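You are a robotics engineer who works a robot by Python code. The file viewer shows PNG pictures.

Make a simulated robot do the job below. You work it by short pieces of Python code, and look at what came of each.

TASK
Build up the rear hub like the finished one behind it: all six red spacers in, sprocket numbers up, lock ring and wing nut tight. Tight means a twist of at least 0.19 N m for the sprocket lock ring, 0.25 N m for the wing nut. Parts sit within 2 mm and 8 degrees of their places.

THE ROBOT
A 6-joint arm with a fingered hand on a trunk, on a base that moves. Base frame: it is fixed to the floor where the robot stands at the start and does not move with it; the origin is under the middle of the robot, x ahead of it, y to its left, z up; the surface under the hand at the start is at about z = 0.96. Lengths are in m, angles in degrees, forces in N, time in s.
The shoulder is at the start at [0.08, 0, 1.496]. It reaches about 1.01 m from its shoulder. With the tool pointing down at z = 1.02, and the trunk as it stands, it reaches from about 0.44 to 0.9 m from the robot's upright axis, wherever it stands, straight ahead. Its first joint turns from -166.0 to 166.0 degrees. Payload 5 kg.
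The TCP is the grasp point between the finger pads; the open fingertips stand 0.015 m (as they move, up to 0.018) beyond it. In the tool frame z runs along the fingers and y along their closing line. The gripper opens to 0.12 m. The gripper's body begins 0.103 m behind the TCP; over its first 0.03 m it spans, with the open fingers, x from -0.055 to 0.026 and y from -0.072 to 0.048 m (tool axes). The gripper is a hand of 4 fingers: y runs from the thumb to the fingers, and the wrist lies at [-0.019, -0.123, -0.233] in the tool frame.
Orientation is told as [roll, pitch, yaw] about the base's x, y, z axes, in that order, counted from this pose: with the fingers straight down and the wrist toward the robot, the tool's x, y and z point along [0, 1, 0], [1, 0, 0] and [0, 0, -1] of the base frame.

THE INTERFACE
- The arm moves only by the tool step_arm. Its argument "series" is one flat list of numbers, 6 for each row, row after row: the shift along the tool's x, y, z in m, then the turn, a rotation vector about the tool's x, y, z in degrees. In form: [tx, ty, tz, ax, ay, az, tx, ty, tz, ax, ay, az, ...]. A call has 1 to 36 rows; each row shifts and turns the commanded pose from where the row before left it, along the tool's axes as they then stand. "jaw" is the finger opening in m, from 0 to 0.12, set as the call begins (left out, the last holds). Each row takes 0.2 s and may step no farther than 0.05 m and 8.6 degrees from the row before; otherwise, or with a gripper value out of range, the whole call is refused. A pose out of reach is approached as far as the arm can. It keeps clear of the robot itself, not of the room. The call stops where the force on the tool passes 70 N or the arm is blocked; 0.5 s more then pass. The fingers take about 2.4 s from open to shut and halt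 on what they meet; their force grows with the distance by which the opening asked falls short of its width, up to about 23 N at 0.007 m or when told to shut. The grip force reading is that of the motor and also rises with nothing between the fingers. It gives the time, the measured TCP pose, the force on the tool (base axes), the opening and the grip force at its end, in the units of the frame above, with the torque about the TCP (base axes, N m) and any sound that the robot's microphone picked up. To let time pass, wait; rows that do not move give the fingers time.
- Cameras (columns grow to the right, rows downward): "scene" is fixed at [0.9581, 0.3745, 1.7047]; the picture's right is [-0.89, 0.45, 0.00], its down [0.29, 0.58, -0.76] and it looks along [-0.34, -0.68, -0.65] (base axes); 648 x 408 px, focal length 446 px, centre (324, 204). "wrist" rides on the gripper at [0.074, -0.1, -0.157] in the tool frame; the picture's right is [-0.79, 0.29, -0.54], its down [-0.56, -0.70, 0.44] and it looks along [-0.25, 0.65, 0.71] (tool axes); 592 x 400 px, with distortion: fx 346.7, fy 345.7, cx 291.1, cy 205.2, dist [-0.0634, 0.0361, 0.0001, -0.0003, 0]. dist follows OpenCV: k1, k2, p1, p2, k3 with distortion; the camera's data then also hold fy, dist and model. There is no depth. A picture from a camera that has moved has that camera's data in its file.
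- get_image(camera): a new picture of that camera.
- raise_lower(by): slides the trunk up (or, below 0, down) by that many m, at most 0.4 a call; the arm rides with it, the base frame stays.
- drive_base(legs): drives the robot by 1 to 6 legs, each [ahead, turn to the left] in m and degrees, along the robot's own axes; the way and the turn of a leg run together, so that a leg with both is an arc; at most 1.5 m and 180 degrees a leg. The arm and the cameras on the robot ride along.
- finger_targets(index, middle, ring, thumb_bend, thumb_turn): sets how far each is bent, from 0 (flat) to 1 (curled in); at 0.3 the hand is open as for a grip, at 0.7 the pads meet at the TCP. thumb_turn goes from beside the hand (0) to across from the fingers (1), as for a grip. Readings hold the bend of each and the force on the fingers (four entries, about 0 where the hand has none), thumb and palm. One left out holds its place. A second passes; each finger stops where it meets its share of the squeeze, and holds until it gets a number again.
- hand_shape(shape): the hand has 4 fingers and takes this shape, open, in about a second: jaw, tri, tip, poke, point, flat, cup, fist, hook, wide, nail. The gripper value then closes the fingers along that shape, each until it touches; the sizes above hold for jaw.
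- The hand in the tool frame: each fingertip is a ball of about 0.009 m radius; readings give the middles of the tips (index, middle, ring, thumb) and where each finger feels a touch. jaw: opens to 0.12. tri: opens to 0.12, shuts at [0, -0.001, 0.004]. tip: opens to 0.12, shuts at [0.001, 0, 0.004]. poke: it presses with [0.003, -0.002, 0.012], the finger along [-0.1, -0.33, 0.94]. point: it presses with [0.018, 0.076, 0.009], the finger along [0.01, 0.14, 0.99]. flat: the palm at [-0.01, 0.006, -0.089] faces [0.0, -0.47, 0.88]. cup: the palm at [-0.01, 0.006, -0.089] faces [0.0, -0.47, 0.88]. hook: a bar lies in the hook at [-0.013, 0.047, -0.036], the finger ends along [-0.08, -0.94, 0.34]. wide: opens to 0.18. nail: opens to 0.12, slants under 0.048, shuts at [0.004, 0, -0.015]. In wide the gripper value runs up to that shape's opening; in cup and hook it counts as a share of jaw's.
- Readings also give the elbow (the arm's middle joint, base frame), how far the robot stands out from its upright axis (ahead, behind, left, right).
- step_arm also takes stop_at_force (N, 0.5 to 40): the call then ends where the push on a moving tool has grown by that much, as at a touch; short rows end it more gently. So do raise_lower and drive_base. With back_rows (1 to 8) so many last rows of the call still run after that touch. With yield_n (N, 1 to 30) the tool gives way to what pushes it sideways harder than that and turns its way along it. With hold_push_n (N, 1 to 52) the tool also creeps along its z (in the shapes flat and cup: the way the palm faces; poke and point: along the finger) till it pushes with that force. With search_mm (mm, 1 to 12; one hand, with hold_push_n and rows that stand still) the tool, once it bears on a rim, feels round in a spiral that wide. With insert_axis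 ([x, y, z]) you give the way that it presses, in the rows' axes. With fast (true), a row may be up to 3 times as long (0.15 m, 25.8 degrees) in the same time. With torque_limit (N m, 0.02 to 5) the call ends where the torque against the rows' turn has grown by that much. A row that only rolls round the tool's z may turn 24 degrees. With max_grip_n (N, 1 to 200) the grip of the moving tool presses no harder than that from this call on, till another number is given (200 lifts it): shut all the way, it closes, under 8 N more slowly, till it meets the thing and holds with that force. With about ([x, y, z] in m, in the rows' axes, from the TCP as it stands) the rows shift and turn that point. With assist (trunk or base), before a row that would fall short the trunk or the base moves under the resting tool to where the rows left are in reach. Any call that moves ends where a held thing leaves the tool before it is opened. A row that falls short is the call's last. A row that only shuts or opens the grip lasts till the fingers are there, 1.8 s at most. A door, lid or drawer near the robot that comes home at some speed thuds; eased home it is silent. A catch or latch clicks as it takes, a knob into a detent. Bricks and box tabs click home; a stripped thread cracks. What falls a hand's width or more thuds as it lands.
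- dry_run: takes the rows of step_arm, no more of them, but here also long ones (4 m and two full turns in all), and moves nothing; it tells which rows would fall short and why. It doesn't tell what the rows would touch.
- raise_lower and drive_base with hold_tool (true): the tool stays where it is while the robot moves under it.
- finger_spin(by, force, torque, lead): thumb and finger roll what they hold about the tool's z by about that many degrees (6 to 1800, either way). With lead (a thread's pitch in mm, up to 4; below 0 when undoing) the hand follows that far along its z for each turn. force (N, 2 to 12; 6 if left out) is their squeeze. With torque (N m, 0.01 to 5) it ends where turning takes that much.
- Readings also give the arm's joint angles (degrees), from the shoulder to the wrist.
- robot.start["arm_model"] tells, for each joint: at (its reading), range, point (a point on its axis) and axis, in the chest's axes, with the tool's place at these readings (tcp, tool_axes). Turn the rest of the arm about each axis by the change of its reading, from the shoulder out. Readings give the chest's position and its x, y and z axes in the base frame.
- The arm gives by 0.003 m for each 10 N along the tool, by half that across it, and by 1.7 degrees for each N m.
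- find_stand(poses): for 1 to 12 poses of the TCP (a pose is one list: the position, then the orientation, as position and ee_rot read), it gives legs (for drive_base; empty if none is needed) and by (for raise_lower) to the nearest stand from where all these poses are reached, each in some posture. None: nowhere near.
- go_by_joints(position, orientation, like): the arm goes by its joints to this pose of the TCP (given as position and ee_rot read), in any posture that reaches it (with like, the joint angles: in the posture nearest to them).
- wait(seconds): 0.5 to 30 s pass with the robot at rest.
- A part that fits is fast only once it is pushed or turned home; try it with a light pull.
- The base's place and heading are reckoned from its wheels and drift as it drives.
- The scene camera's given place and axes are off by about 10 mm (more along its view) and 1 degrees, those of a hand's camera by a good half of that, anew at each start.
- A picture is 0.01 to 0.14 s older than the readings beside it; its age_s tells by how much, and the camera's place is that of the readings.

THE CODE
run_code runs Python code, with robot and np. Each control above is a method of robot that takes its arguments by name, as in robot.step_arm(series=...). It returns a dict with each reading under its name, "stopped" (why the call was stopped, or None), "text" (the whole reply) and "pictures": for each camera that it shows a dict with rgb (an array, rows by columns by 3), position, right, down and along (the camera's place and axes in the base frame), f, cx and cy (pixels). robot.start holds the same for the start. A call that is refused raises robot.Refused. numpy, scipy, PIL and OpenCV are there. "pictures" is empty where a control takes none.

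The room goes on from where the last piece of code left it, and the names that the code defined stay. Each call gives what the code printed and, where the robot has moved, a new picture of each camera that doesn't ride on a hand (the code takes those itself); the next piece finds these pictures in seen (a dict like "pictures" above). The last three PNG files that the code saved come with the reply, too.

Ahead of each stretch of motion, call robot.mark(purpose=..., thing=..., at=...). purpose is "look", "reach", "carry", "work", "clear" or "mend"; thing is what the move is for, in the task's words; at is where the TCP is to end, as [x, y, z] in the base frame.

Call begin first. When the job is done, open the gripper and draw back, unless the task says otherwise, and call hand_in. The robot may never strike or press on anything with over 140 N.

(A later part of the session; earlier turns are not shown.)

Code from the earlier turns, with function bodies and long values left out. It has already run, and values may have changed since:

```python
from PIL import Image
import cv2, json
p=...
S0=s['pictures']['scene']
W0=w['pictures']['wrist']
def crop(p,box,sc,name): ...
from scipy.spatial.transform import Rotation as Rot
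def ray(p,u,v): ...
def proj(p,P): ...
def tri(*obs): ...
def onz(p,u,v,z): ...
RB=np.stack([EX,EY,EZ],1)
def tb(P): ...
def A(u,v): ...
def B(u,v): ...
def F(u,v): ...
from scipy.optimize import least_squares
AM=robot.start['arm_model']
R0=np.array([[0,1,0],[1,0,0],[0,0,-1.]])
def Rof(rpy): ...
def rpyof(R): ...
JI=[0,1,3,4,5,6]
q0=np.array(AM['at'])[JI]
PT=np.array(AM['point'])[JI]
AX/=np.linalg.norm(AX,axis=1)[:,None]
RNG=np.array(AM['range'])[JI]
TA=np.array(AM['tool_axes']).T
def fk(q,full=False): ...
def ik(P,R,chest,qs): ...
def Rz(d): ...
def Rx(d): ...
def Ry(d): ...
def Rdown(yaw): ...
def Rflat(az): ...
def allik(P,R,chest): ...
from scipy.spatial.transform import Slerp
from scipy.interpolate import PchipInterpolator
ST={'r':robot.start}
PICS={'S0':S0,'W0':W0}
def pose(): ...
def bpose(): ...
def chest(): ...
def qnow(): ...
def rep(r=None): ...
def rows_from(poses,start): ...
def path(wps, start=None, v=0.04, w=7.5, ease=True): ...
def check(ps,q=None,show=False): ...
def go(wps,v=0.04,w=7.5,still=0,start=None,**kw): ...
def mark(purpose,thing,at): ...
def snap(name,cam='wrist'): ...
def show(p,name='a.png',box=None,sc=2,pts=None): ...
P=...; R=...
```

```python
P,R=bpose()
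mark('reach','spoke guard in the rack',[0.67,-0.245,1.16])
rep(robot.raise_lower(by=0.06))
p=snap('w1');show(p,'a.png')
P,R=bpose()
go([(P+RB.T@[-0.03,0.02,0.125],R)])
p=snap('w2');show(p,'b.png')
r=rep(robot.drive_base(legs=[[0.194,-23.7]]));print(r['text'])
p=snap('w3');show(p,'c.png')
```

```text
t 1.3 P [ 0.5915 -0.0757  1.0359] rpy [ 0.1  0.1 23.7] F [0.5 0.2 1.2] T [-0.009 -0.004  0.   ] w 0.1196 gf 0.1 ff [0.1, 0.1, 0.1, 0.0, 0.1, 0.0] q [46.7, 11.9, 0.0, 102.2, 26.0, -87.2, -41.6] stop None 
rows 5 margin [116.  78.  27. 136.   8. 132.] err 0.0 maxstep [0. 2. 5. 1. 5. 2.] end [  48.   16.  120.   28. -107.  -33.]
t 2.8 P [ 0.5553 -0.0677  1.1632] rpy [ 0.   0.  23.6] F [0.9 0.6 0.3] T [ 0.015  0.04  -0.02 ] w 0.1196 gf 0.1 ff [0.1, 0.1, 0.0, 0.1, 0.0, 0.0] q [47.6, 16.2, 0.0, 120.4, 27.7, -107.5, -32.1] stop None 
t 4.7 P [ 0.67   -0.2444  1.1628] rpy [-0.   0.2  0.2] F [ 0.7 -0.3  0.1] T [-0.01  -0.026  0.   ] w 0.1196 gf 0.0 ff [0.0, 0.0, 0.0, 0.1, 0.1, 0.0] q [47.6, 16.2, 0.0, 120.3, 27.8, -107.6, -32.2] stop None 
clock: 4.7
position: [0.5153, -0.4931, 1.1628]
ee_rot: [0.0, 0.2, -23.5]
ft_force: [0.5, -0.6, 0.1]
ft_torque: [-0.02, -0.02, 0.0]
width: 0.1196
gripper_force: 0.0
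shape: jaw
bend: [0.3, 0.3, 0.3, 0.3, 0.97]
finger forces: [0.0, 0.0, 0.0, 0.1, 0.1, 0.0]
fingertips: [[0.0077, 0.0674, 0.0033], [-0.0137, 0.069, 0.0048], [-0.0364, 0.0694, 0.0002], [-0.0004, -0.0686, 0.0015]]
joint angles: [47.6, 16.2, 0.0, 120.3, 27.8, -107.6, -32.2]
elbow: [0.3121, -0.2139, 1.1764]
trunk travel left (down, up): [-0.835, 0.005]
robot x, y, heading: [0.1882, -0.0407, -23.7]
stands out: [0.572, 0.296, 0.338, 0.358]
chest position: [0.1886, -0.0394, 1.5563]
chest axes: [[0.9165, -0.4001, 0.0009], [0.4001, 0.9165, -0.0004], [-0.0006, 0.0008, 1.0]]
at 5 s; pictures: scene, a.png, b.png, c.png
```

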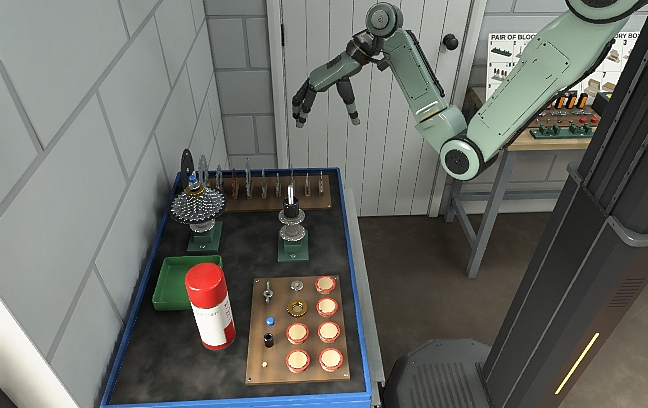

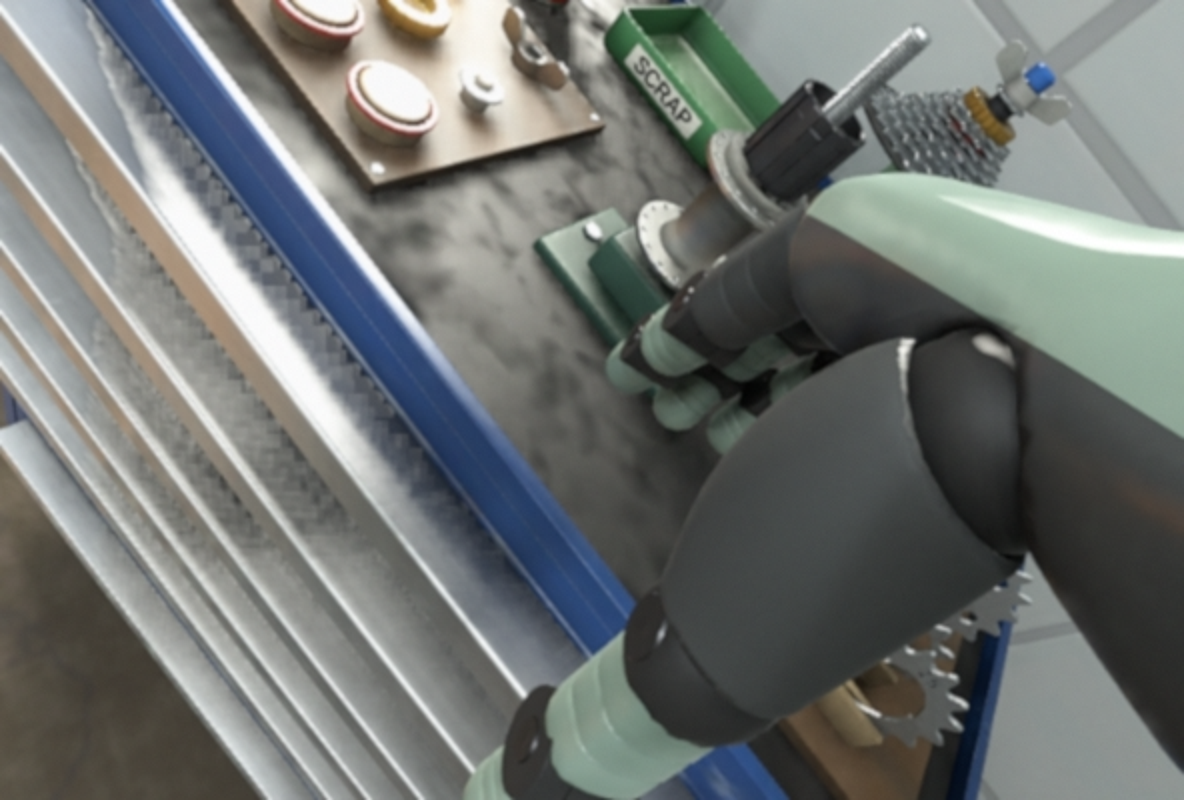

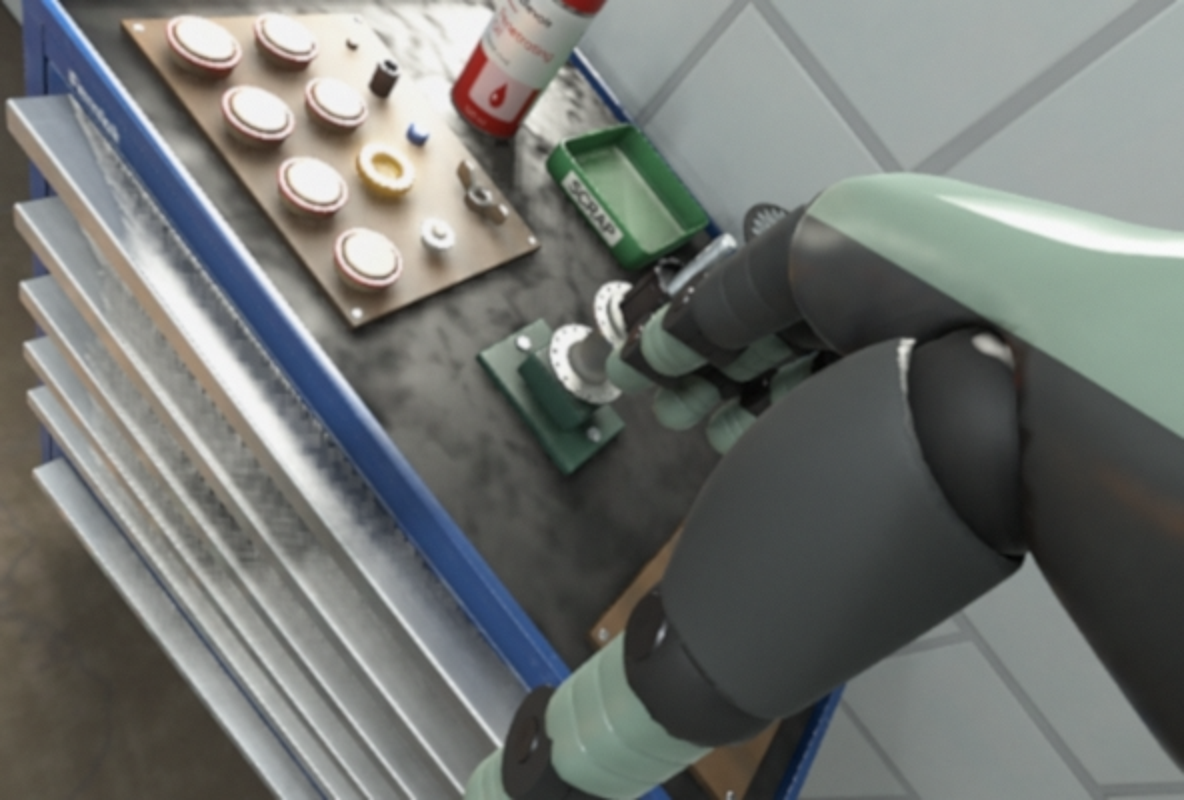

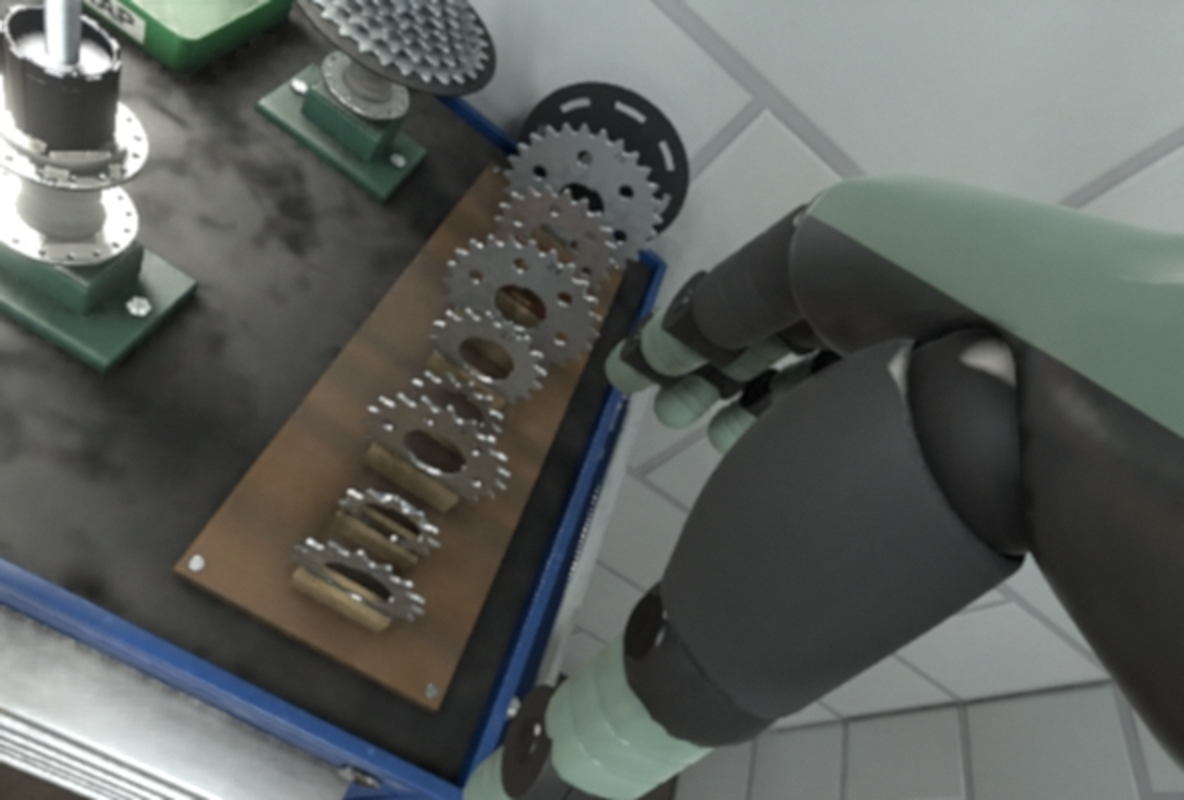

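```python
def avg(name,n=8,cam='wrist'):
    p=snap(name,cam);acc=p['rgb'].astype(float)
    for i in range(n-1): acc+=robot.get_image(camera=cam)['pictures'][cam]['rgb']
    p['rgb']=np.clip(acc/n+.5,0,255).astype(np.uint8);return p
p=avg('w3')
show(p,'a.png',(200,30,360,210),7)
show(p,'b.png',(130,170,290,330),7)
show(PICS['w1'],'c.png',(340,0,560,120),6)
```

```text
at 5 s; pictures: a.png, b.png, c.png
```

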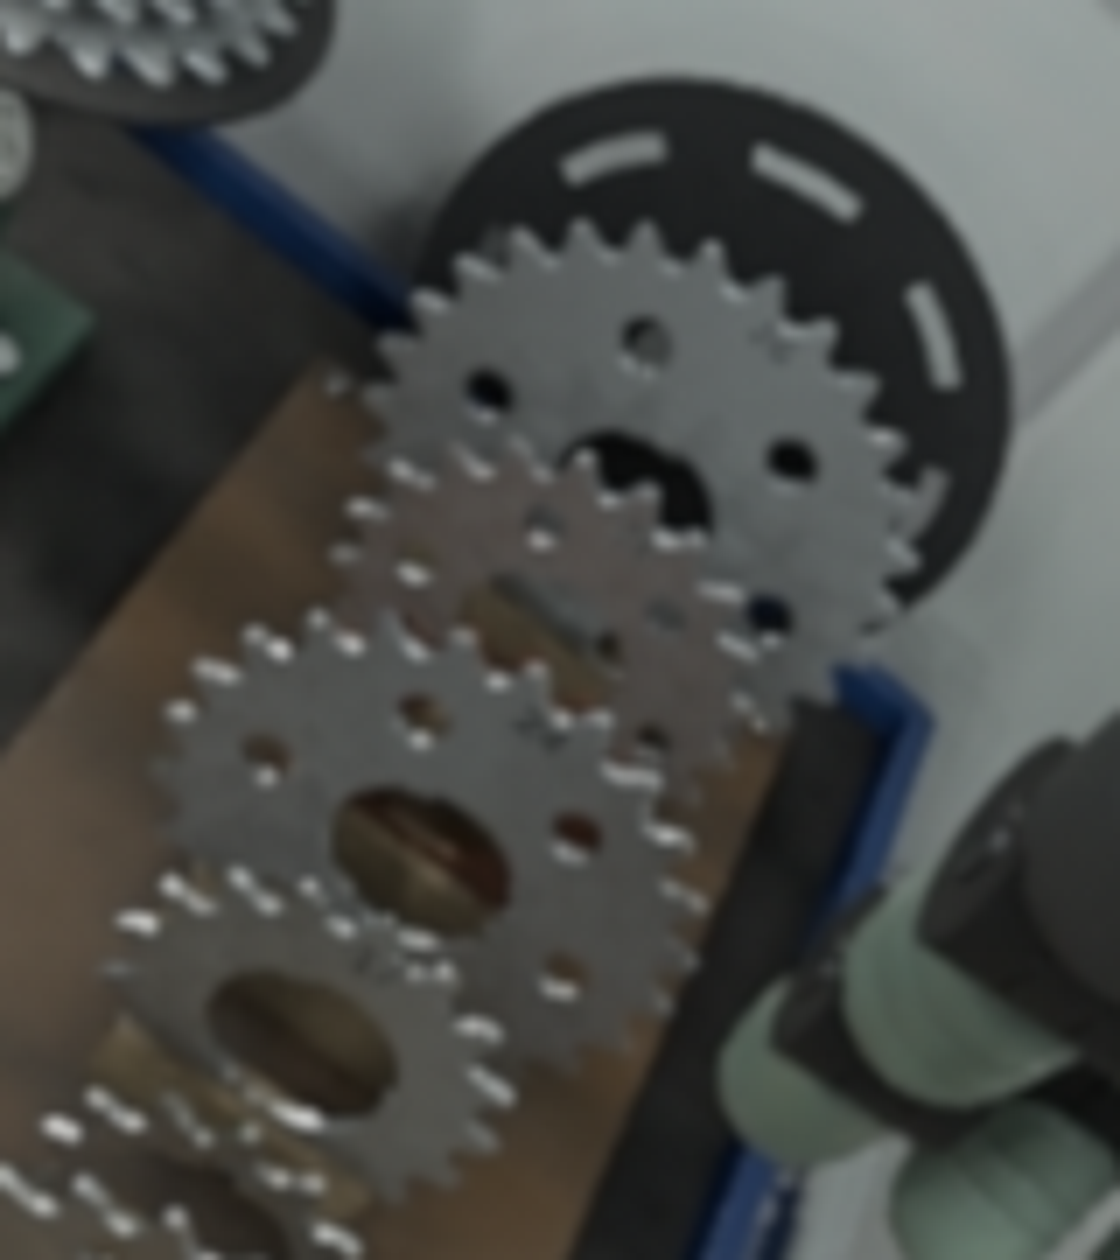

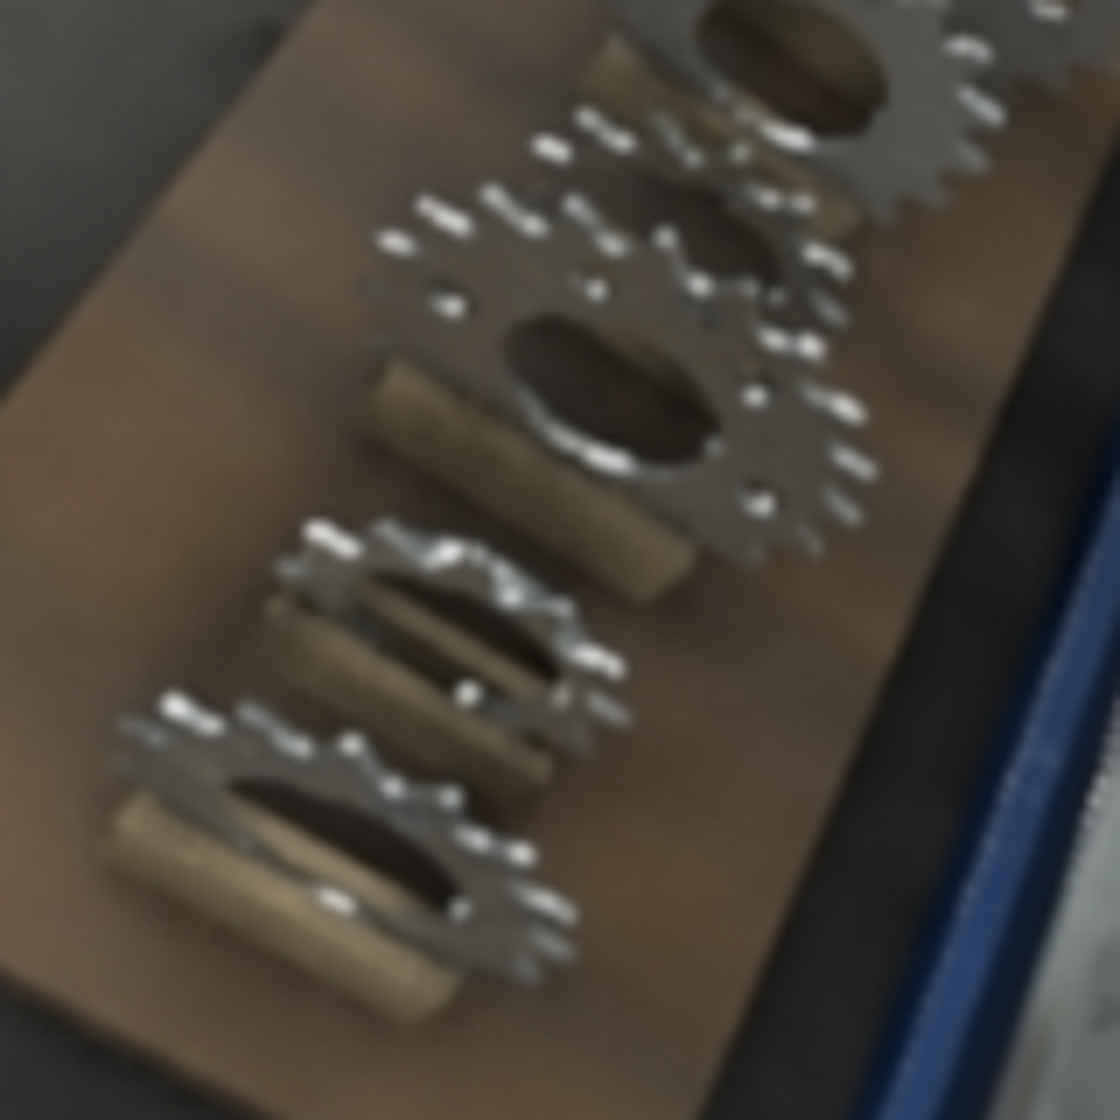

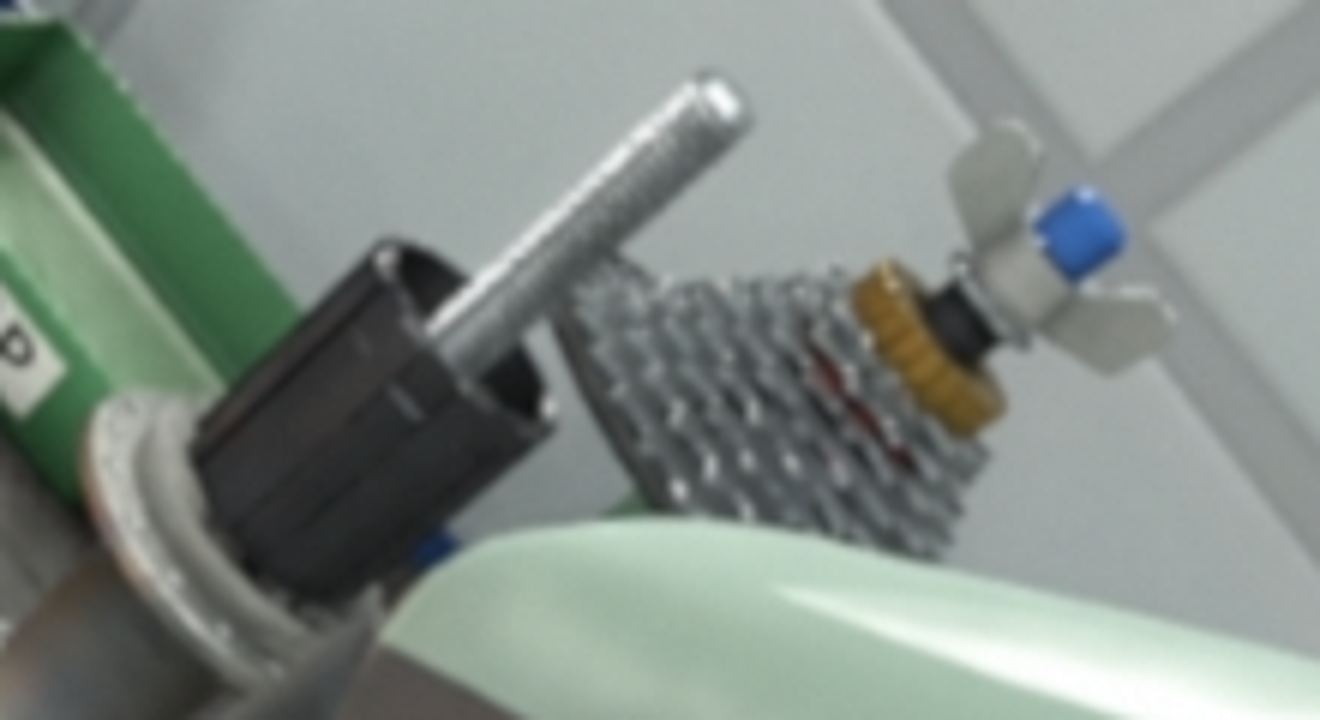

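```python
for n in ('S0','W0'):
    p=dict(PICS[n])
    if 'tool' not in p:
        for k in('position','right','down','along'): p[k]=RB.T@np.array(p[k])
        p['tool']=(RB.T@np.array(robot.start['position']),RB.T@Rof(robot.start['ee_rot']));p['tips']=robot.start['fingertips'];PICS[n]=p
def rect(p,C,U,V,half,res,gain=1.0):
    n=int(2*half/res);g=(np.arange(n)-n/2+.5)*res
    X=np.array(C)[None,None]+g[None,:,None]*np.array(U)+(-g)[:,None,None]*np.array(V)
    uv=proj(p,X.reshape(-1,3)).reshape(n,n,2).astype(np.float32)
    I=cv2.remap(p['rgb'],uv[...,0],uv[...,1],cv2.INTER_CUBIC)
    return np.clip(I*gain,0,255).astype(np.uint8)
def grid(I,half,res,step=0.01):
    I=I.copy();n=I.shape[0]
    for k in np.arange(-int(half/step),int(half/step)+1):
        c=int(round(n/2+k*step/res))
        if 0<=c<n:
            col=(255,255,0) if k==0 else (0,255,255)
            I[c,::6]=col;I[::6,c]=col
    return I
def tile(ims,cols,name):
    h=max(i.shape[0] for i in ims);w=max(i.shape[1] for i in ims);rows=-(-len(ims)//cols)
    T=np.zeros((rows*h,cols*w,3),np.uint8)
    for k,i in enumerate(ims): T[k//cols*h:k//cols*h+i.shape[0],k%cols*w:k%cols*w+i.shape[1]]=i
    Image.fromarray(T).save(name)
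p=PICS['w3']
tile([grid(rect(p,[0.687+0.0372*i,-0.2,1.02],[0,-1,0],[0,0,1],0.075,0.0003,1.7),0.075,0.0003,0.02) for i in (0,1,2,3,4,5,7,8,9)],3,'a.png')
show(p,'b.png',(0,0,120,190),6)
tile([grid(rect(PICS['W0'],[0.966,-0.04,1.09],[0,-1,0],[0,0,1],0.07,0.0002,1.4),0.07,0.0002),grid(rect(PICS['w1'],[0.966,-0.04,1.09],[0,-1,0],[0,0,1],0.07,0.0002,1.4),0.07,0.0002),
 grid(rect(PICS['W0'],[0.76,0,1.09],[0,-1,0],[0,0,1],0.07,0.0002,1.8),0.07,0.0002),grid(rect(PICS['w1'],[0.76,0,1.09],[0,-1,0],[0,0,1],0.07,0.0002,1.8),0.07,0.0002)],2,'c.png')
```

```text
at 5 s; pictures: a.png, b.png, c.png
```

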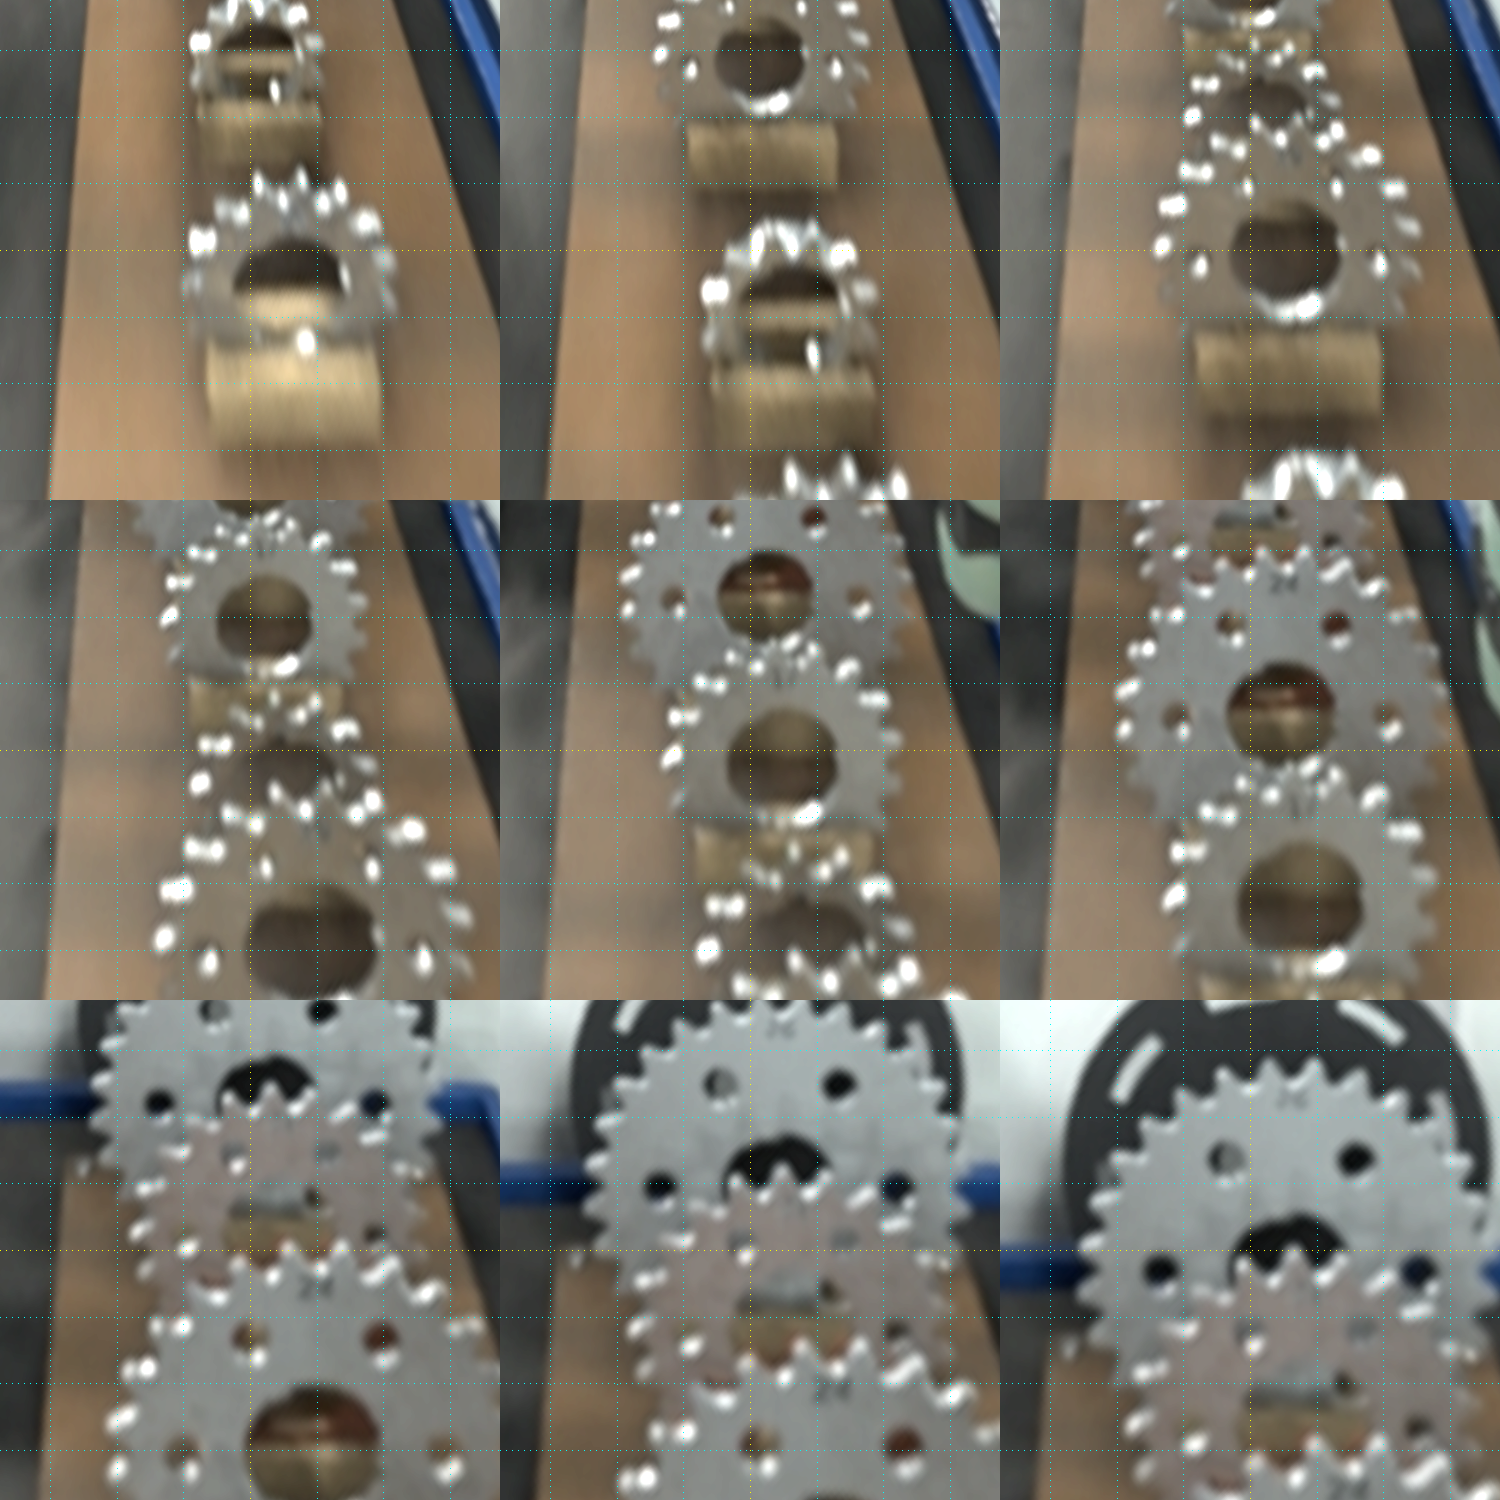

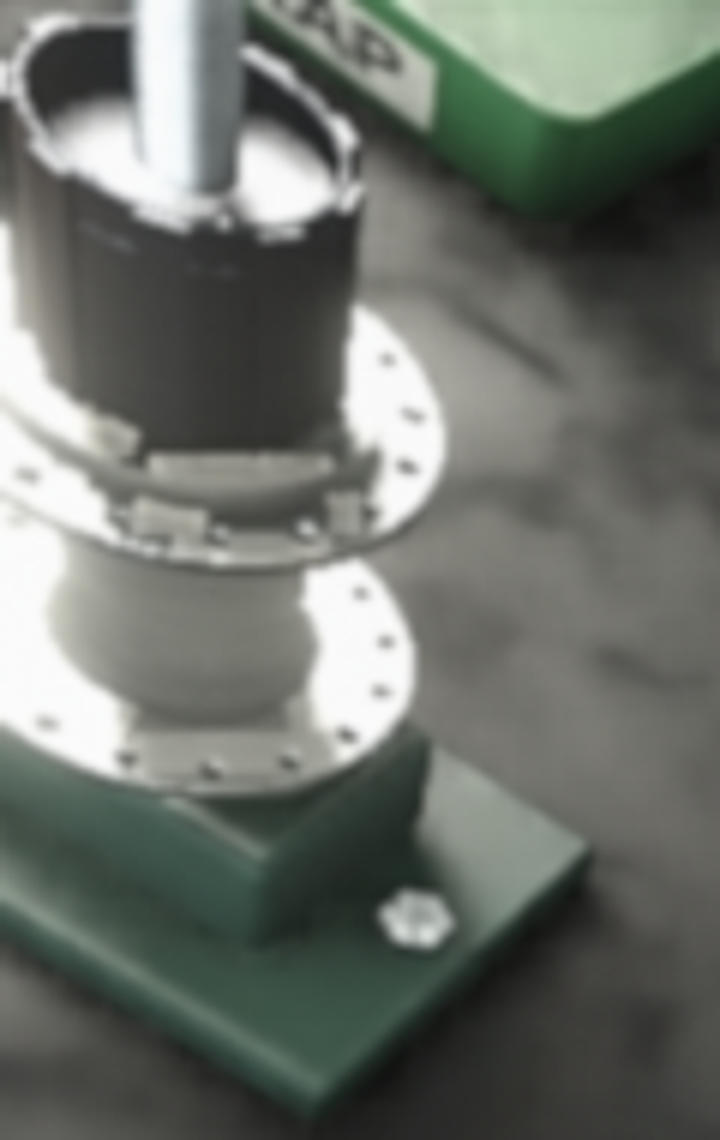

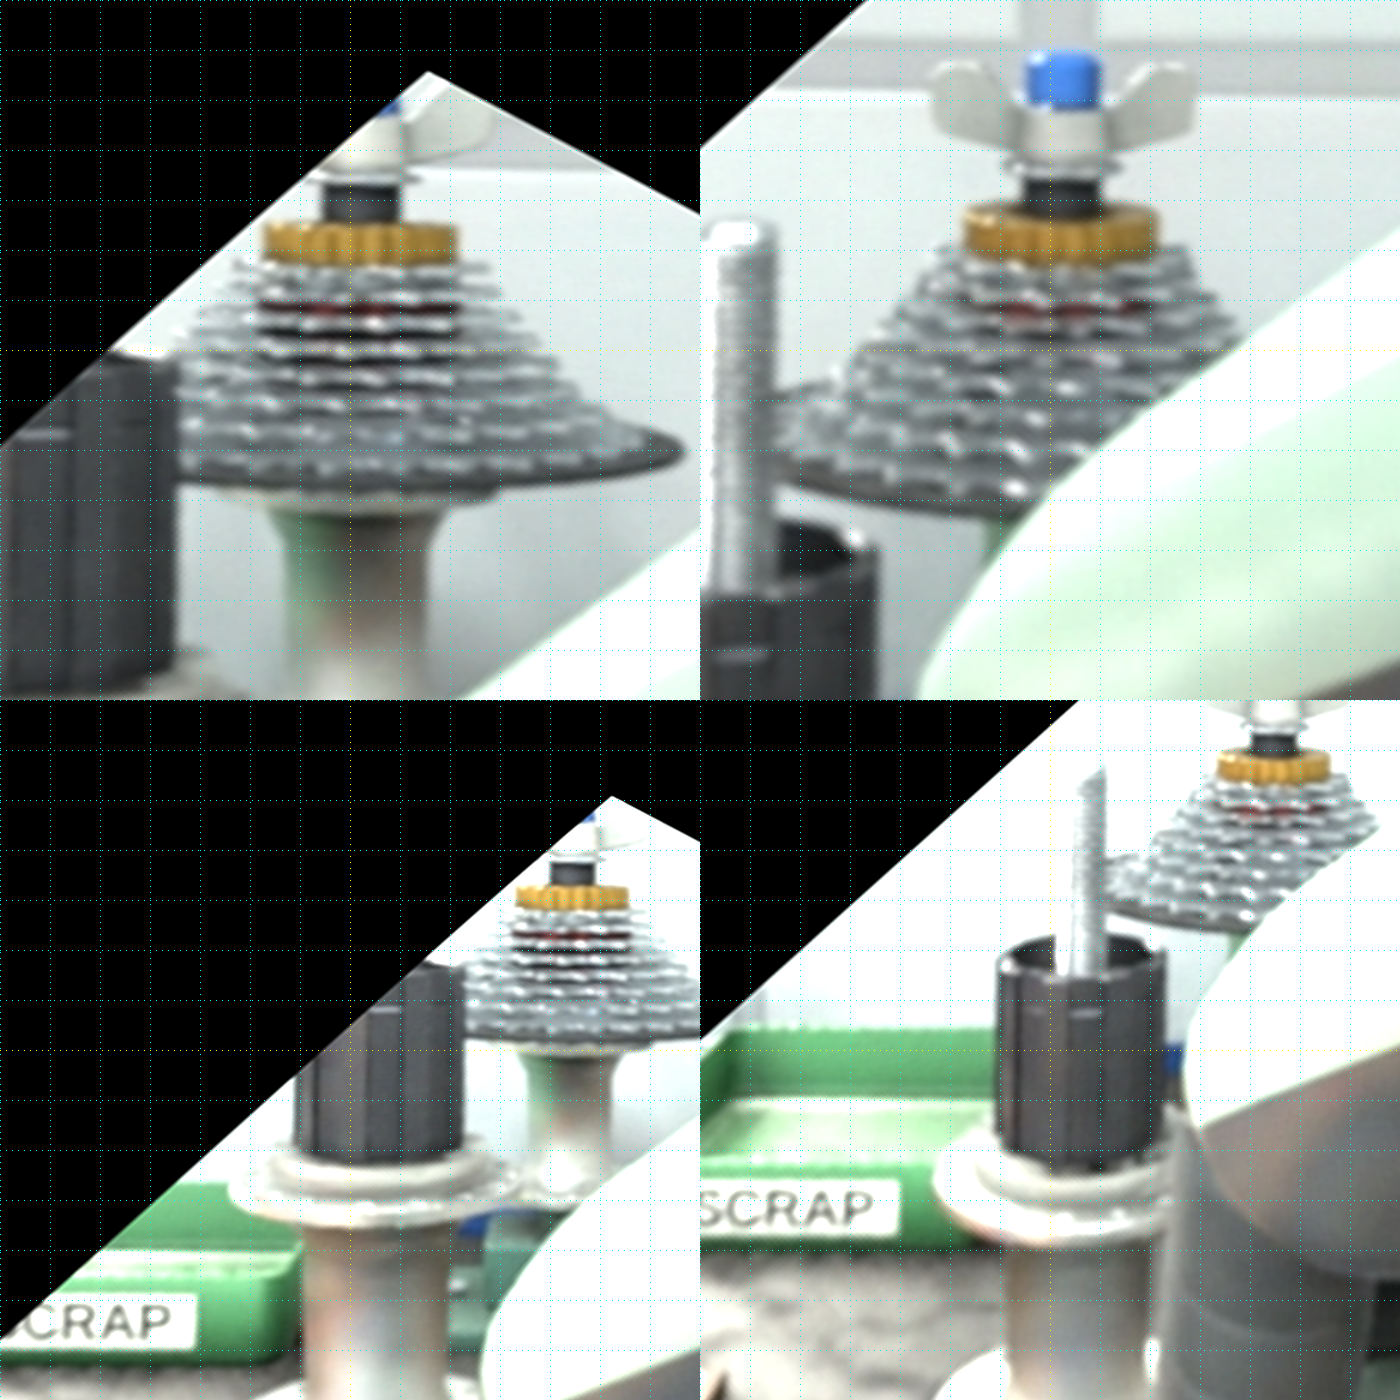

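```python
S1=avg('S1',cam='scene')
tile([grid(rect(PICS[n],[1.09,-0.15,1.1],[0,-1,0],[0,0,1],0.3,0.001,1.0),0.3,0.001,0.05) for n in ('w1','w2','w3','S1')],2,'a.png')
tile([grid(rect(PICS[n],[0.86,0.04,0.97],[0,-1,0],[1,0,0],0.33,0.001,1.3),0.33,0.001,0.05) for n in ('w1','w2','w3','S1')],2,'b.png')
show(S1,'c.png',(270,10,420,140),7)
```

```text
at 5 s; pictures: a.png, b.png, c.png
```

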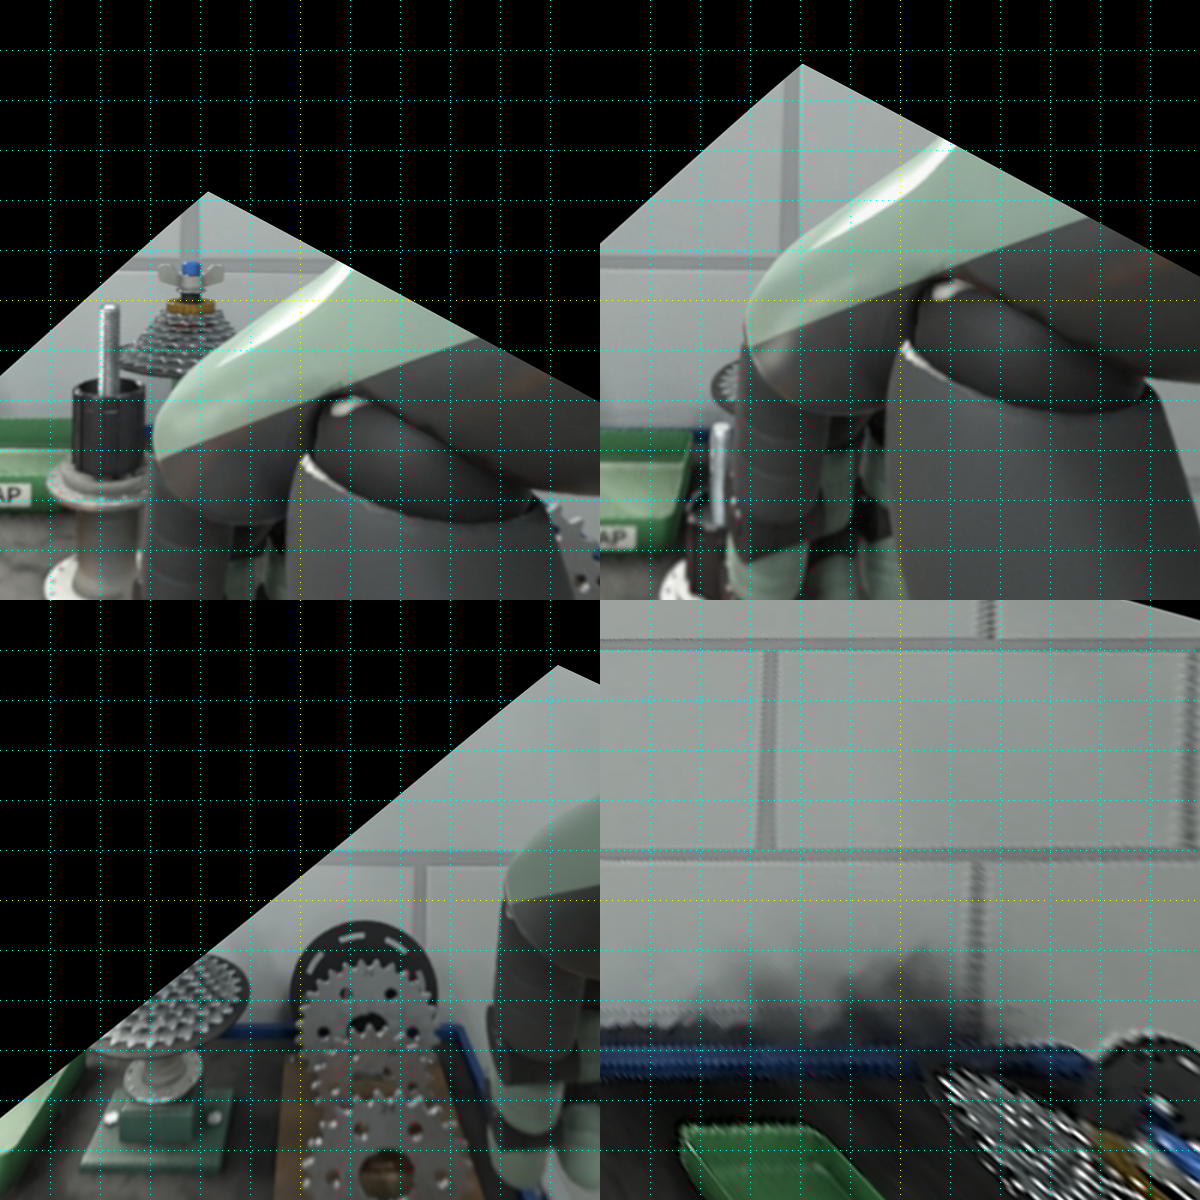

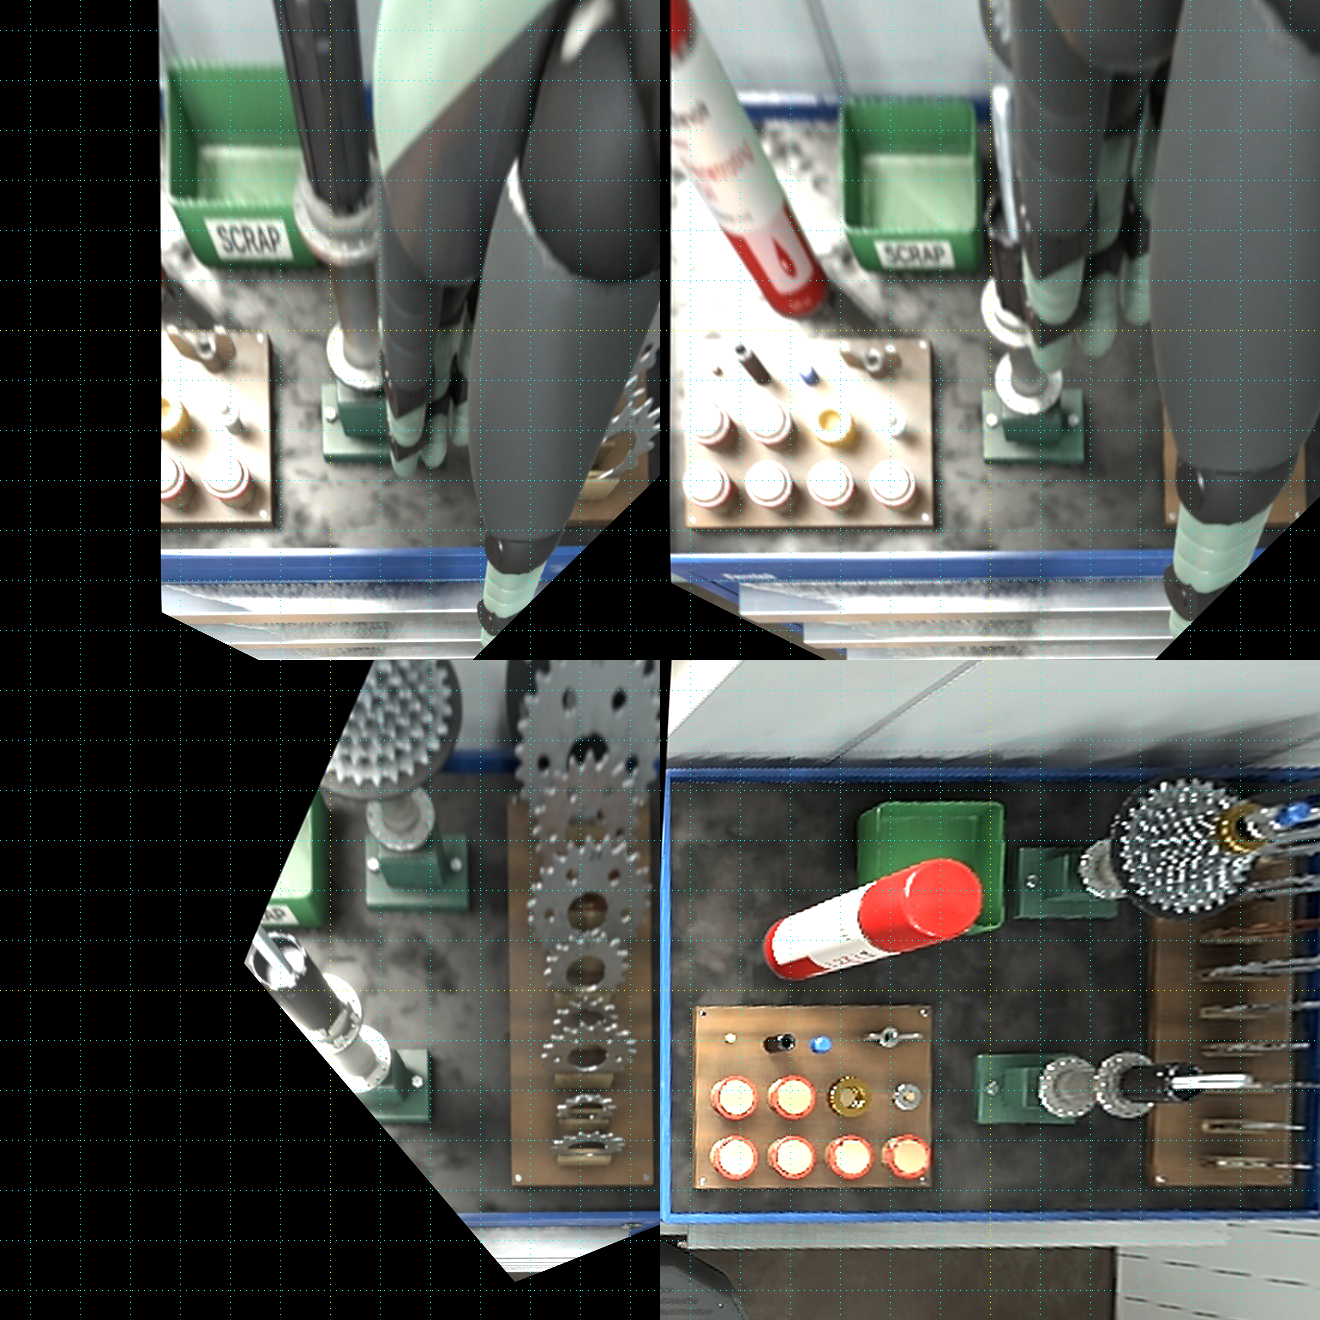

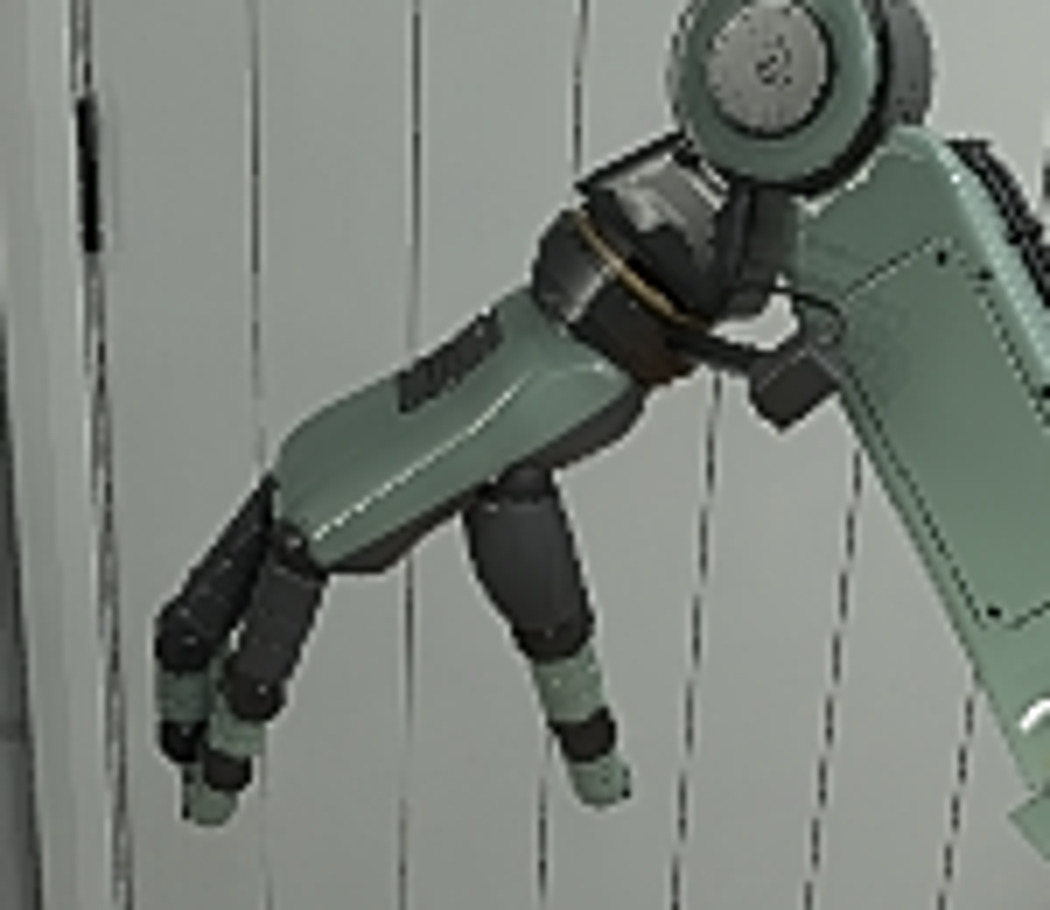

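```python
mark('reach','spoke guard in the rack',[1.022,-0.21,1.085])
r=rep(robot.hand_shape(shape='tri'));print(r['fingertips'],r['bend'])
p=avg('w4',4)
r=go([([0.80,-0.235,1.155],Rdown(0))],v=0.025,jaw=0.026);print(r['fingertips'],r['bend'])
p=avg('w5');show(p,'a.png')
S=avg('S2',cam='scene');show(S,'b.png',(210,10,360,140),7)
```

```text
t 5.6 P [ 0.6702 -0.2445  1.1628] rpy [0.  0.2 0.1] F [ 0.4 -0.2 -0.2] T [ 0.018  0.008 -0.01 ] w 0.1187 gf 0.1 ff [0.1, 0.0, 0.1, 0.1, 0.1, 0.0] q [47.6, 16.2, 0.0, 120.3, 27.8, -107.6, -32.2] stop None 
[[0.0111, 0.0675, 0.0042], [-0.0106, 0.0687, 0.0048], [-0.0328, -0.0082, -0.0637], [-0.0007, -0.0708, 0.0023]] [0.31, 0.3, 0.94, 0.3, 0.97]
rows 7 margin [118.  83.  28. 137.   8. 140.] err 0.0 maxstep [2. 2. 3. 1. 2. 1.] end [ 36.  26. 103.  21. -97. -28.]
t 7.5 P [ 0.8006 -0.234   1.1545] rpy [-0.   0.3  0.2] F [-0.4  0.5  0.1] T [ 0.017 -0.014  0.   ] w 0.0297 gf 4.5 ff [0.0, 0.0, 0.0, 0.1, 0.0, 0.0] q [35.8, 25.9, 0.0, 102.5, 20.7, -96.8, -27.4] stop None 
[[0.0112, 0.021, 0.004], [-0.0126, 0.0236, 0.0044], [-0.0332, -0.008, -0.065], [0.0, -0.0244, 0.0031]] [0.62, 0.61, 0.95, 0.6, 1.0]
at 7 s; pictures: scene, a.png, b.png
```

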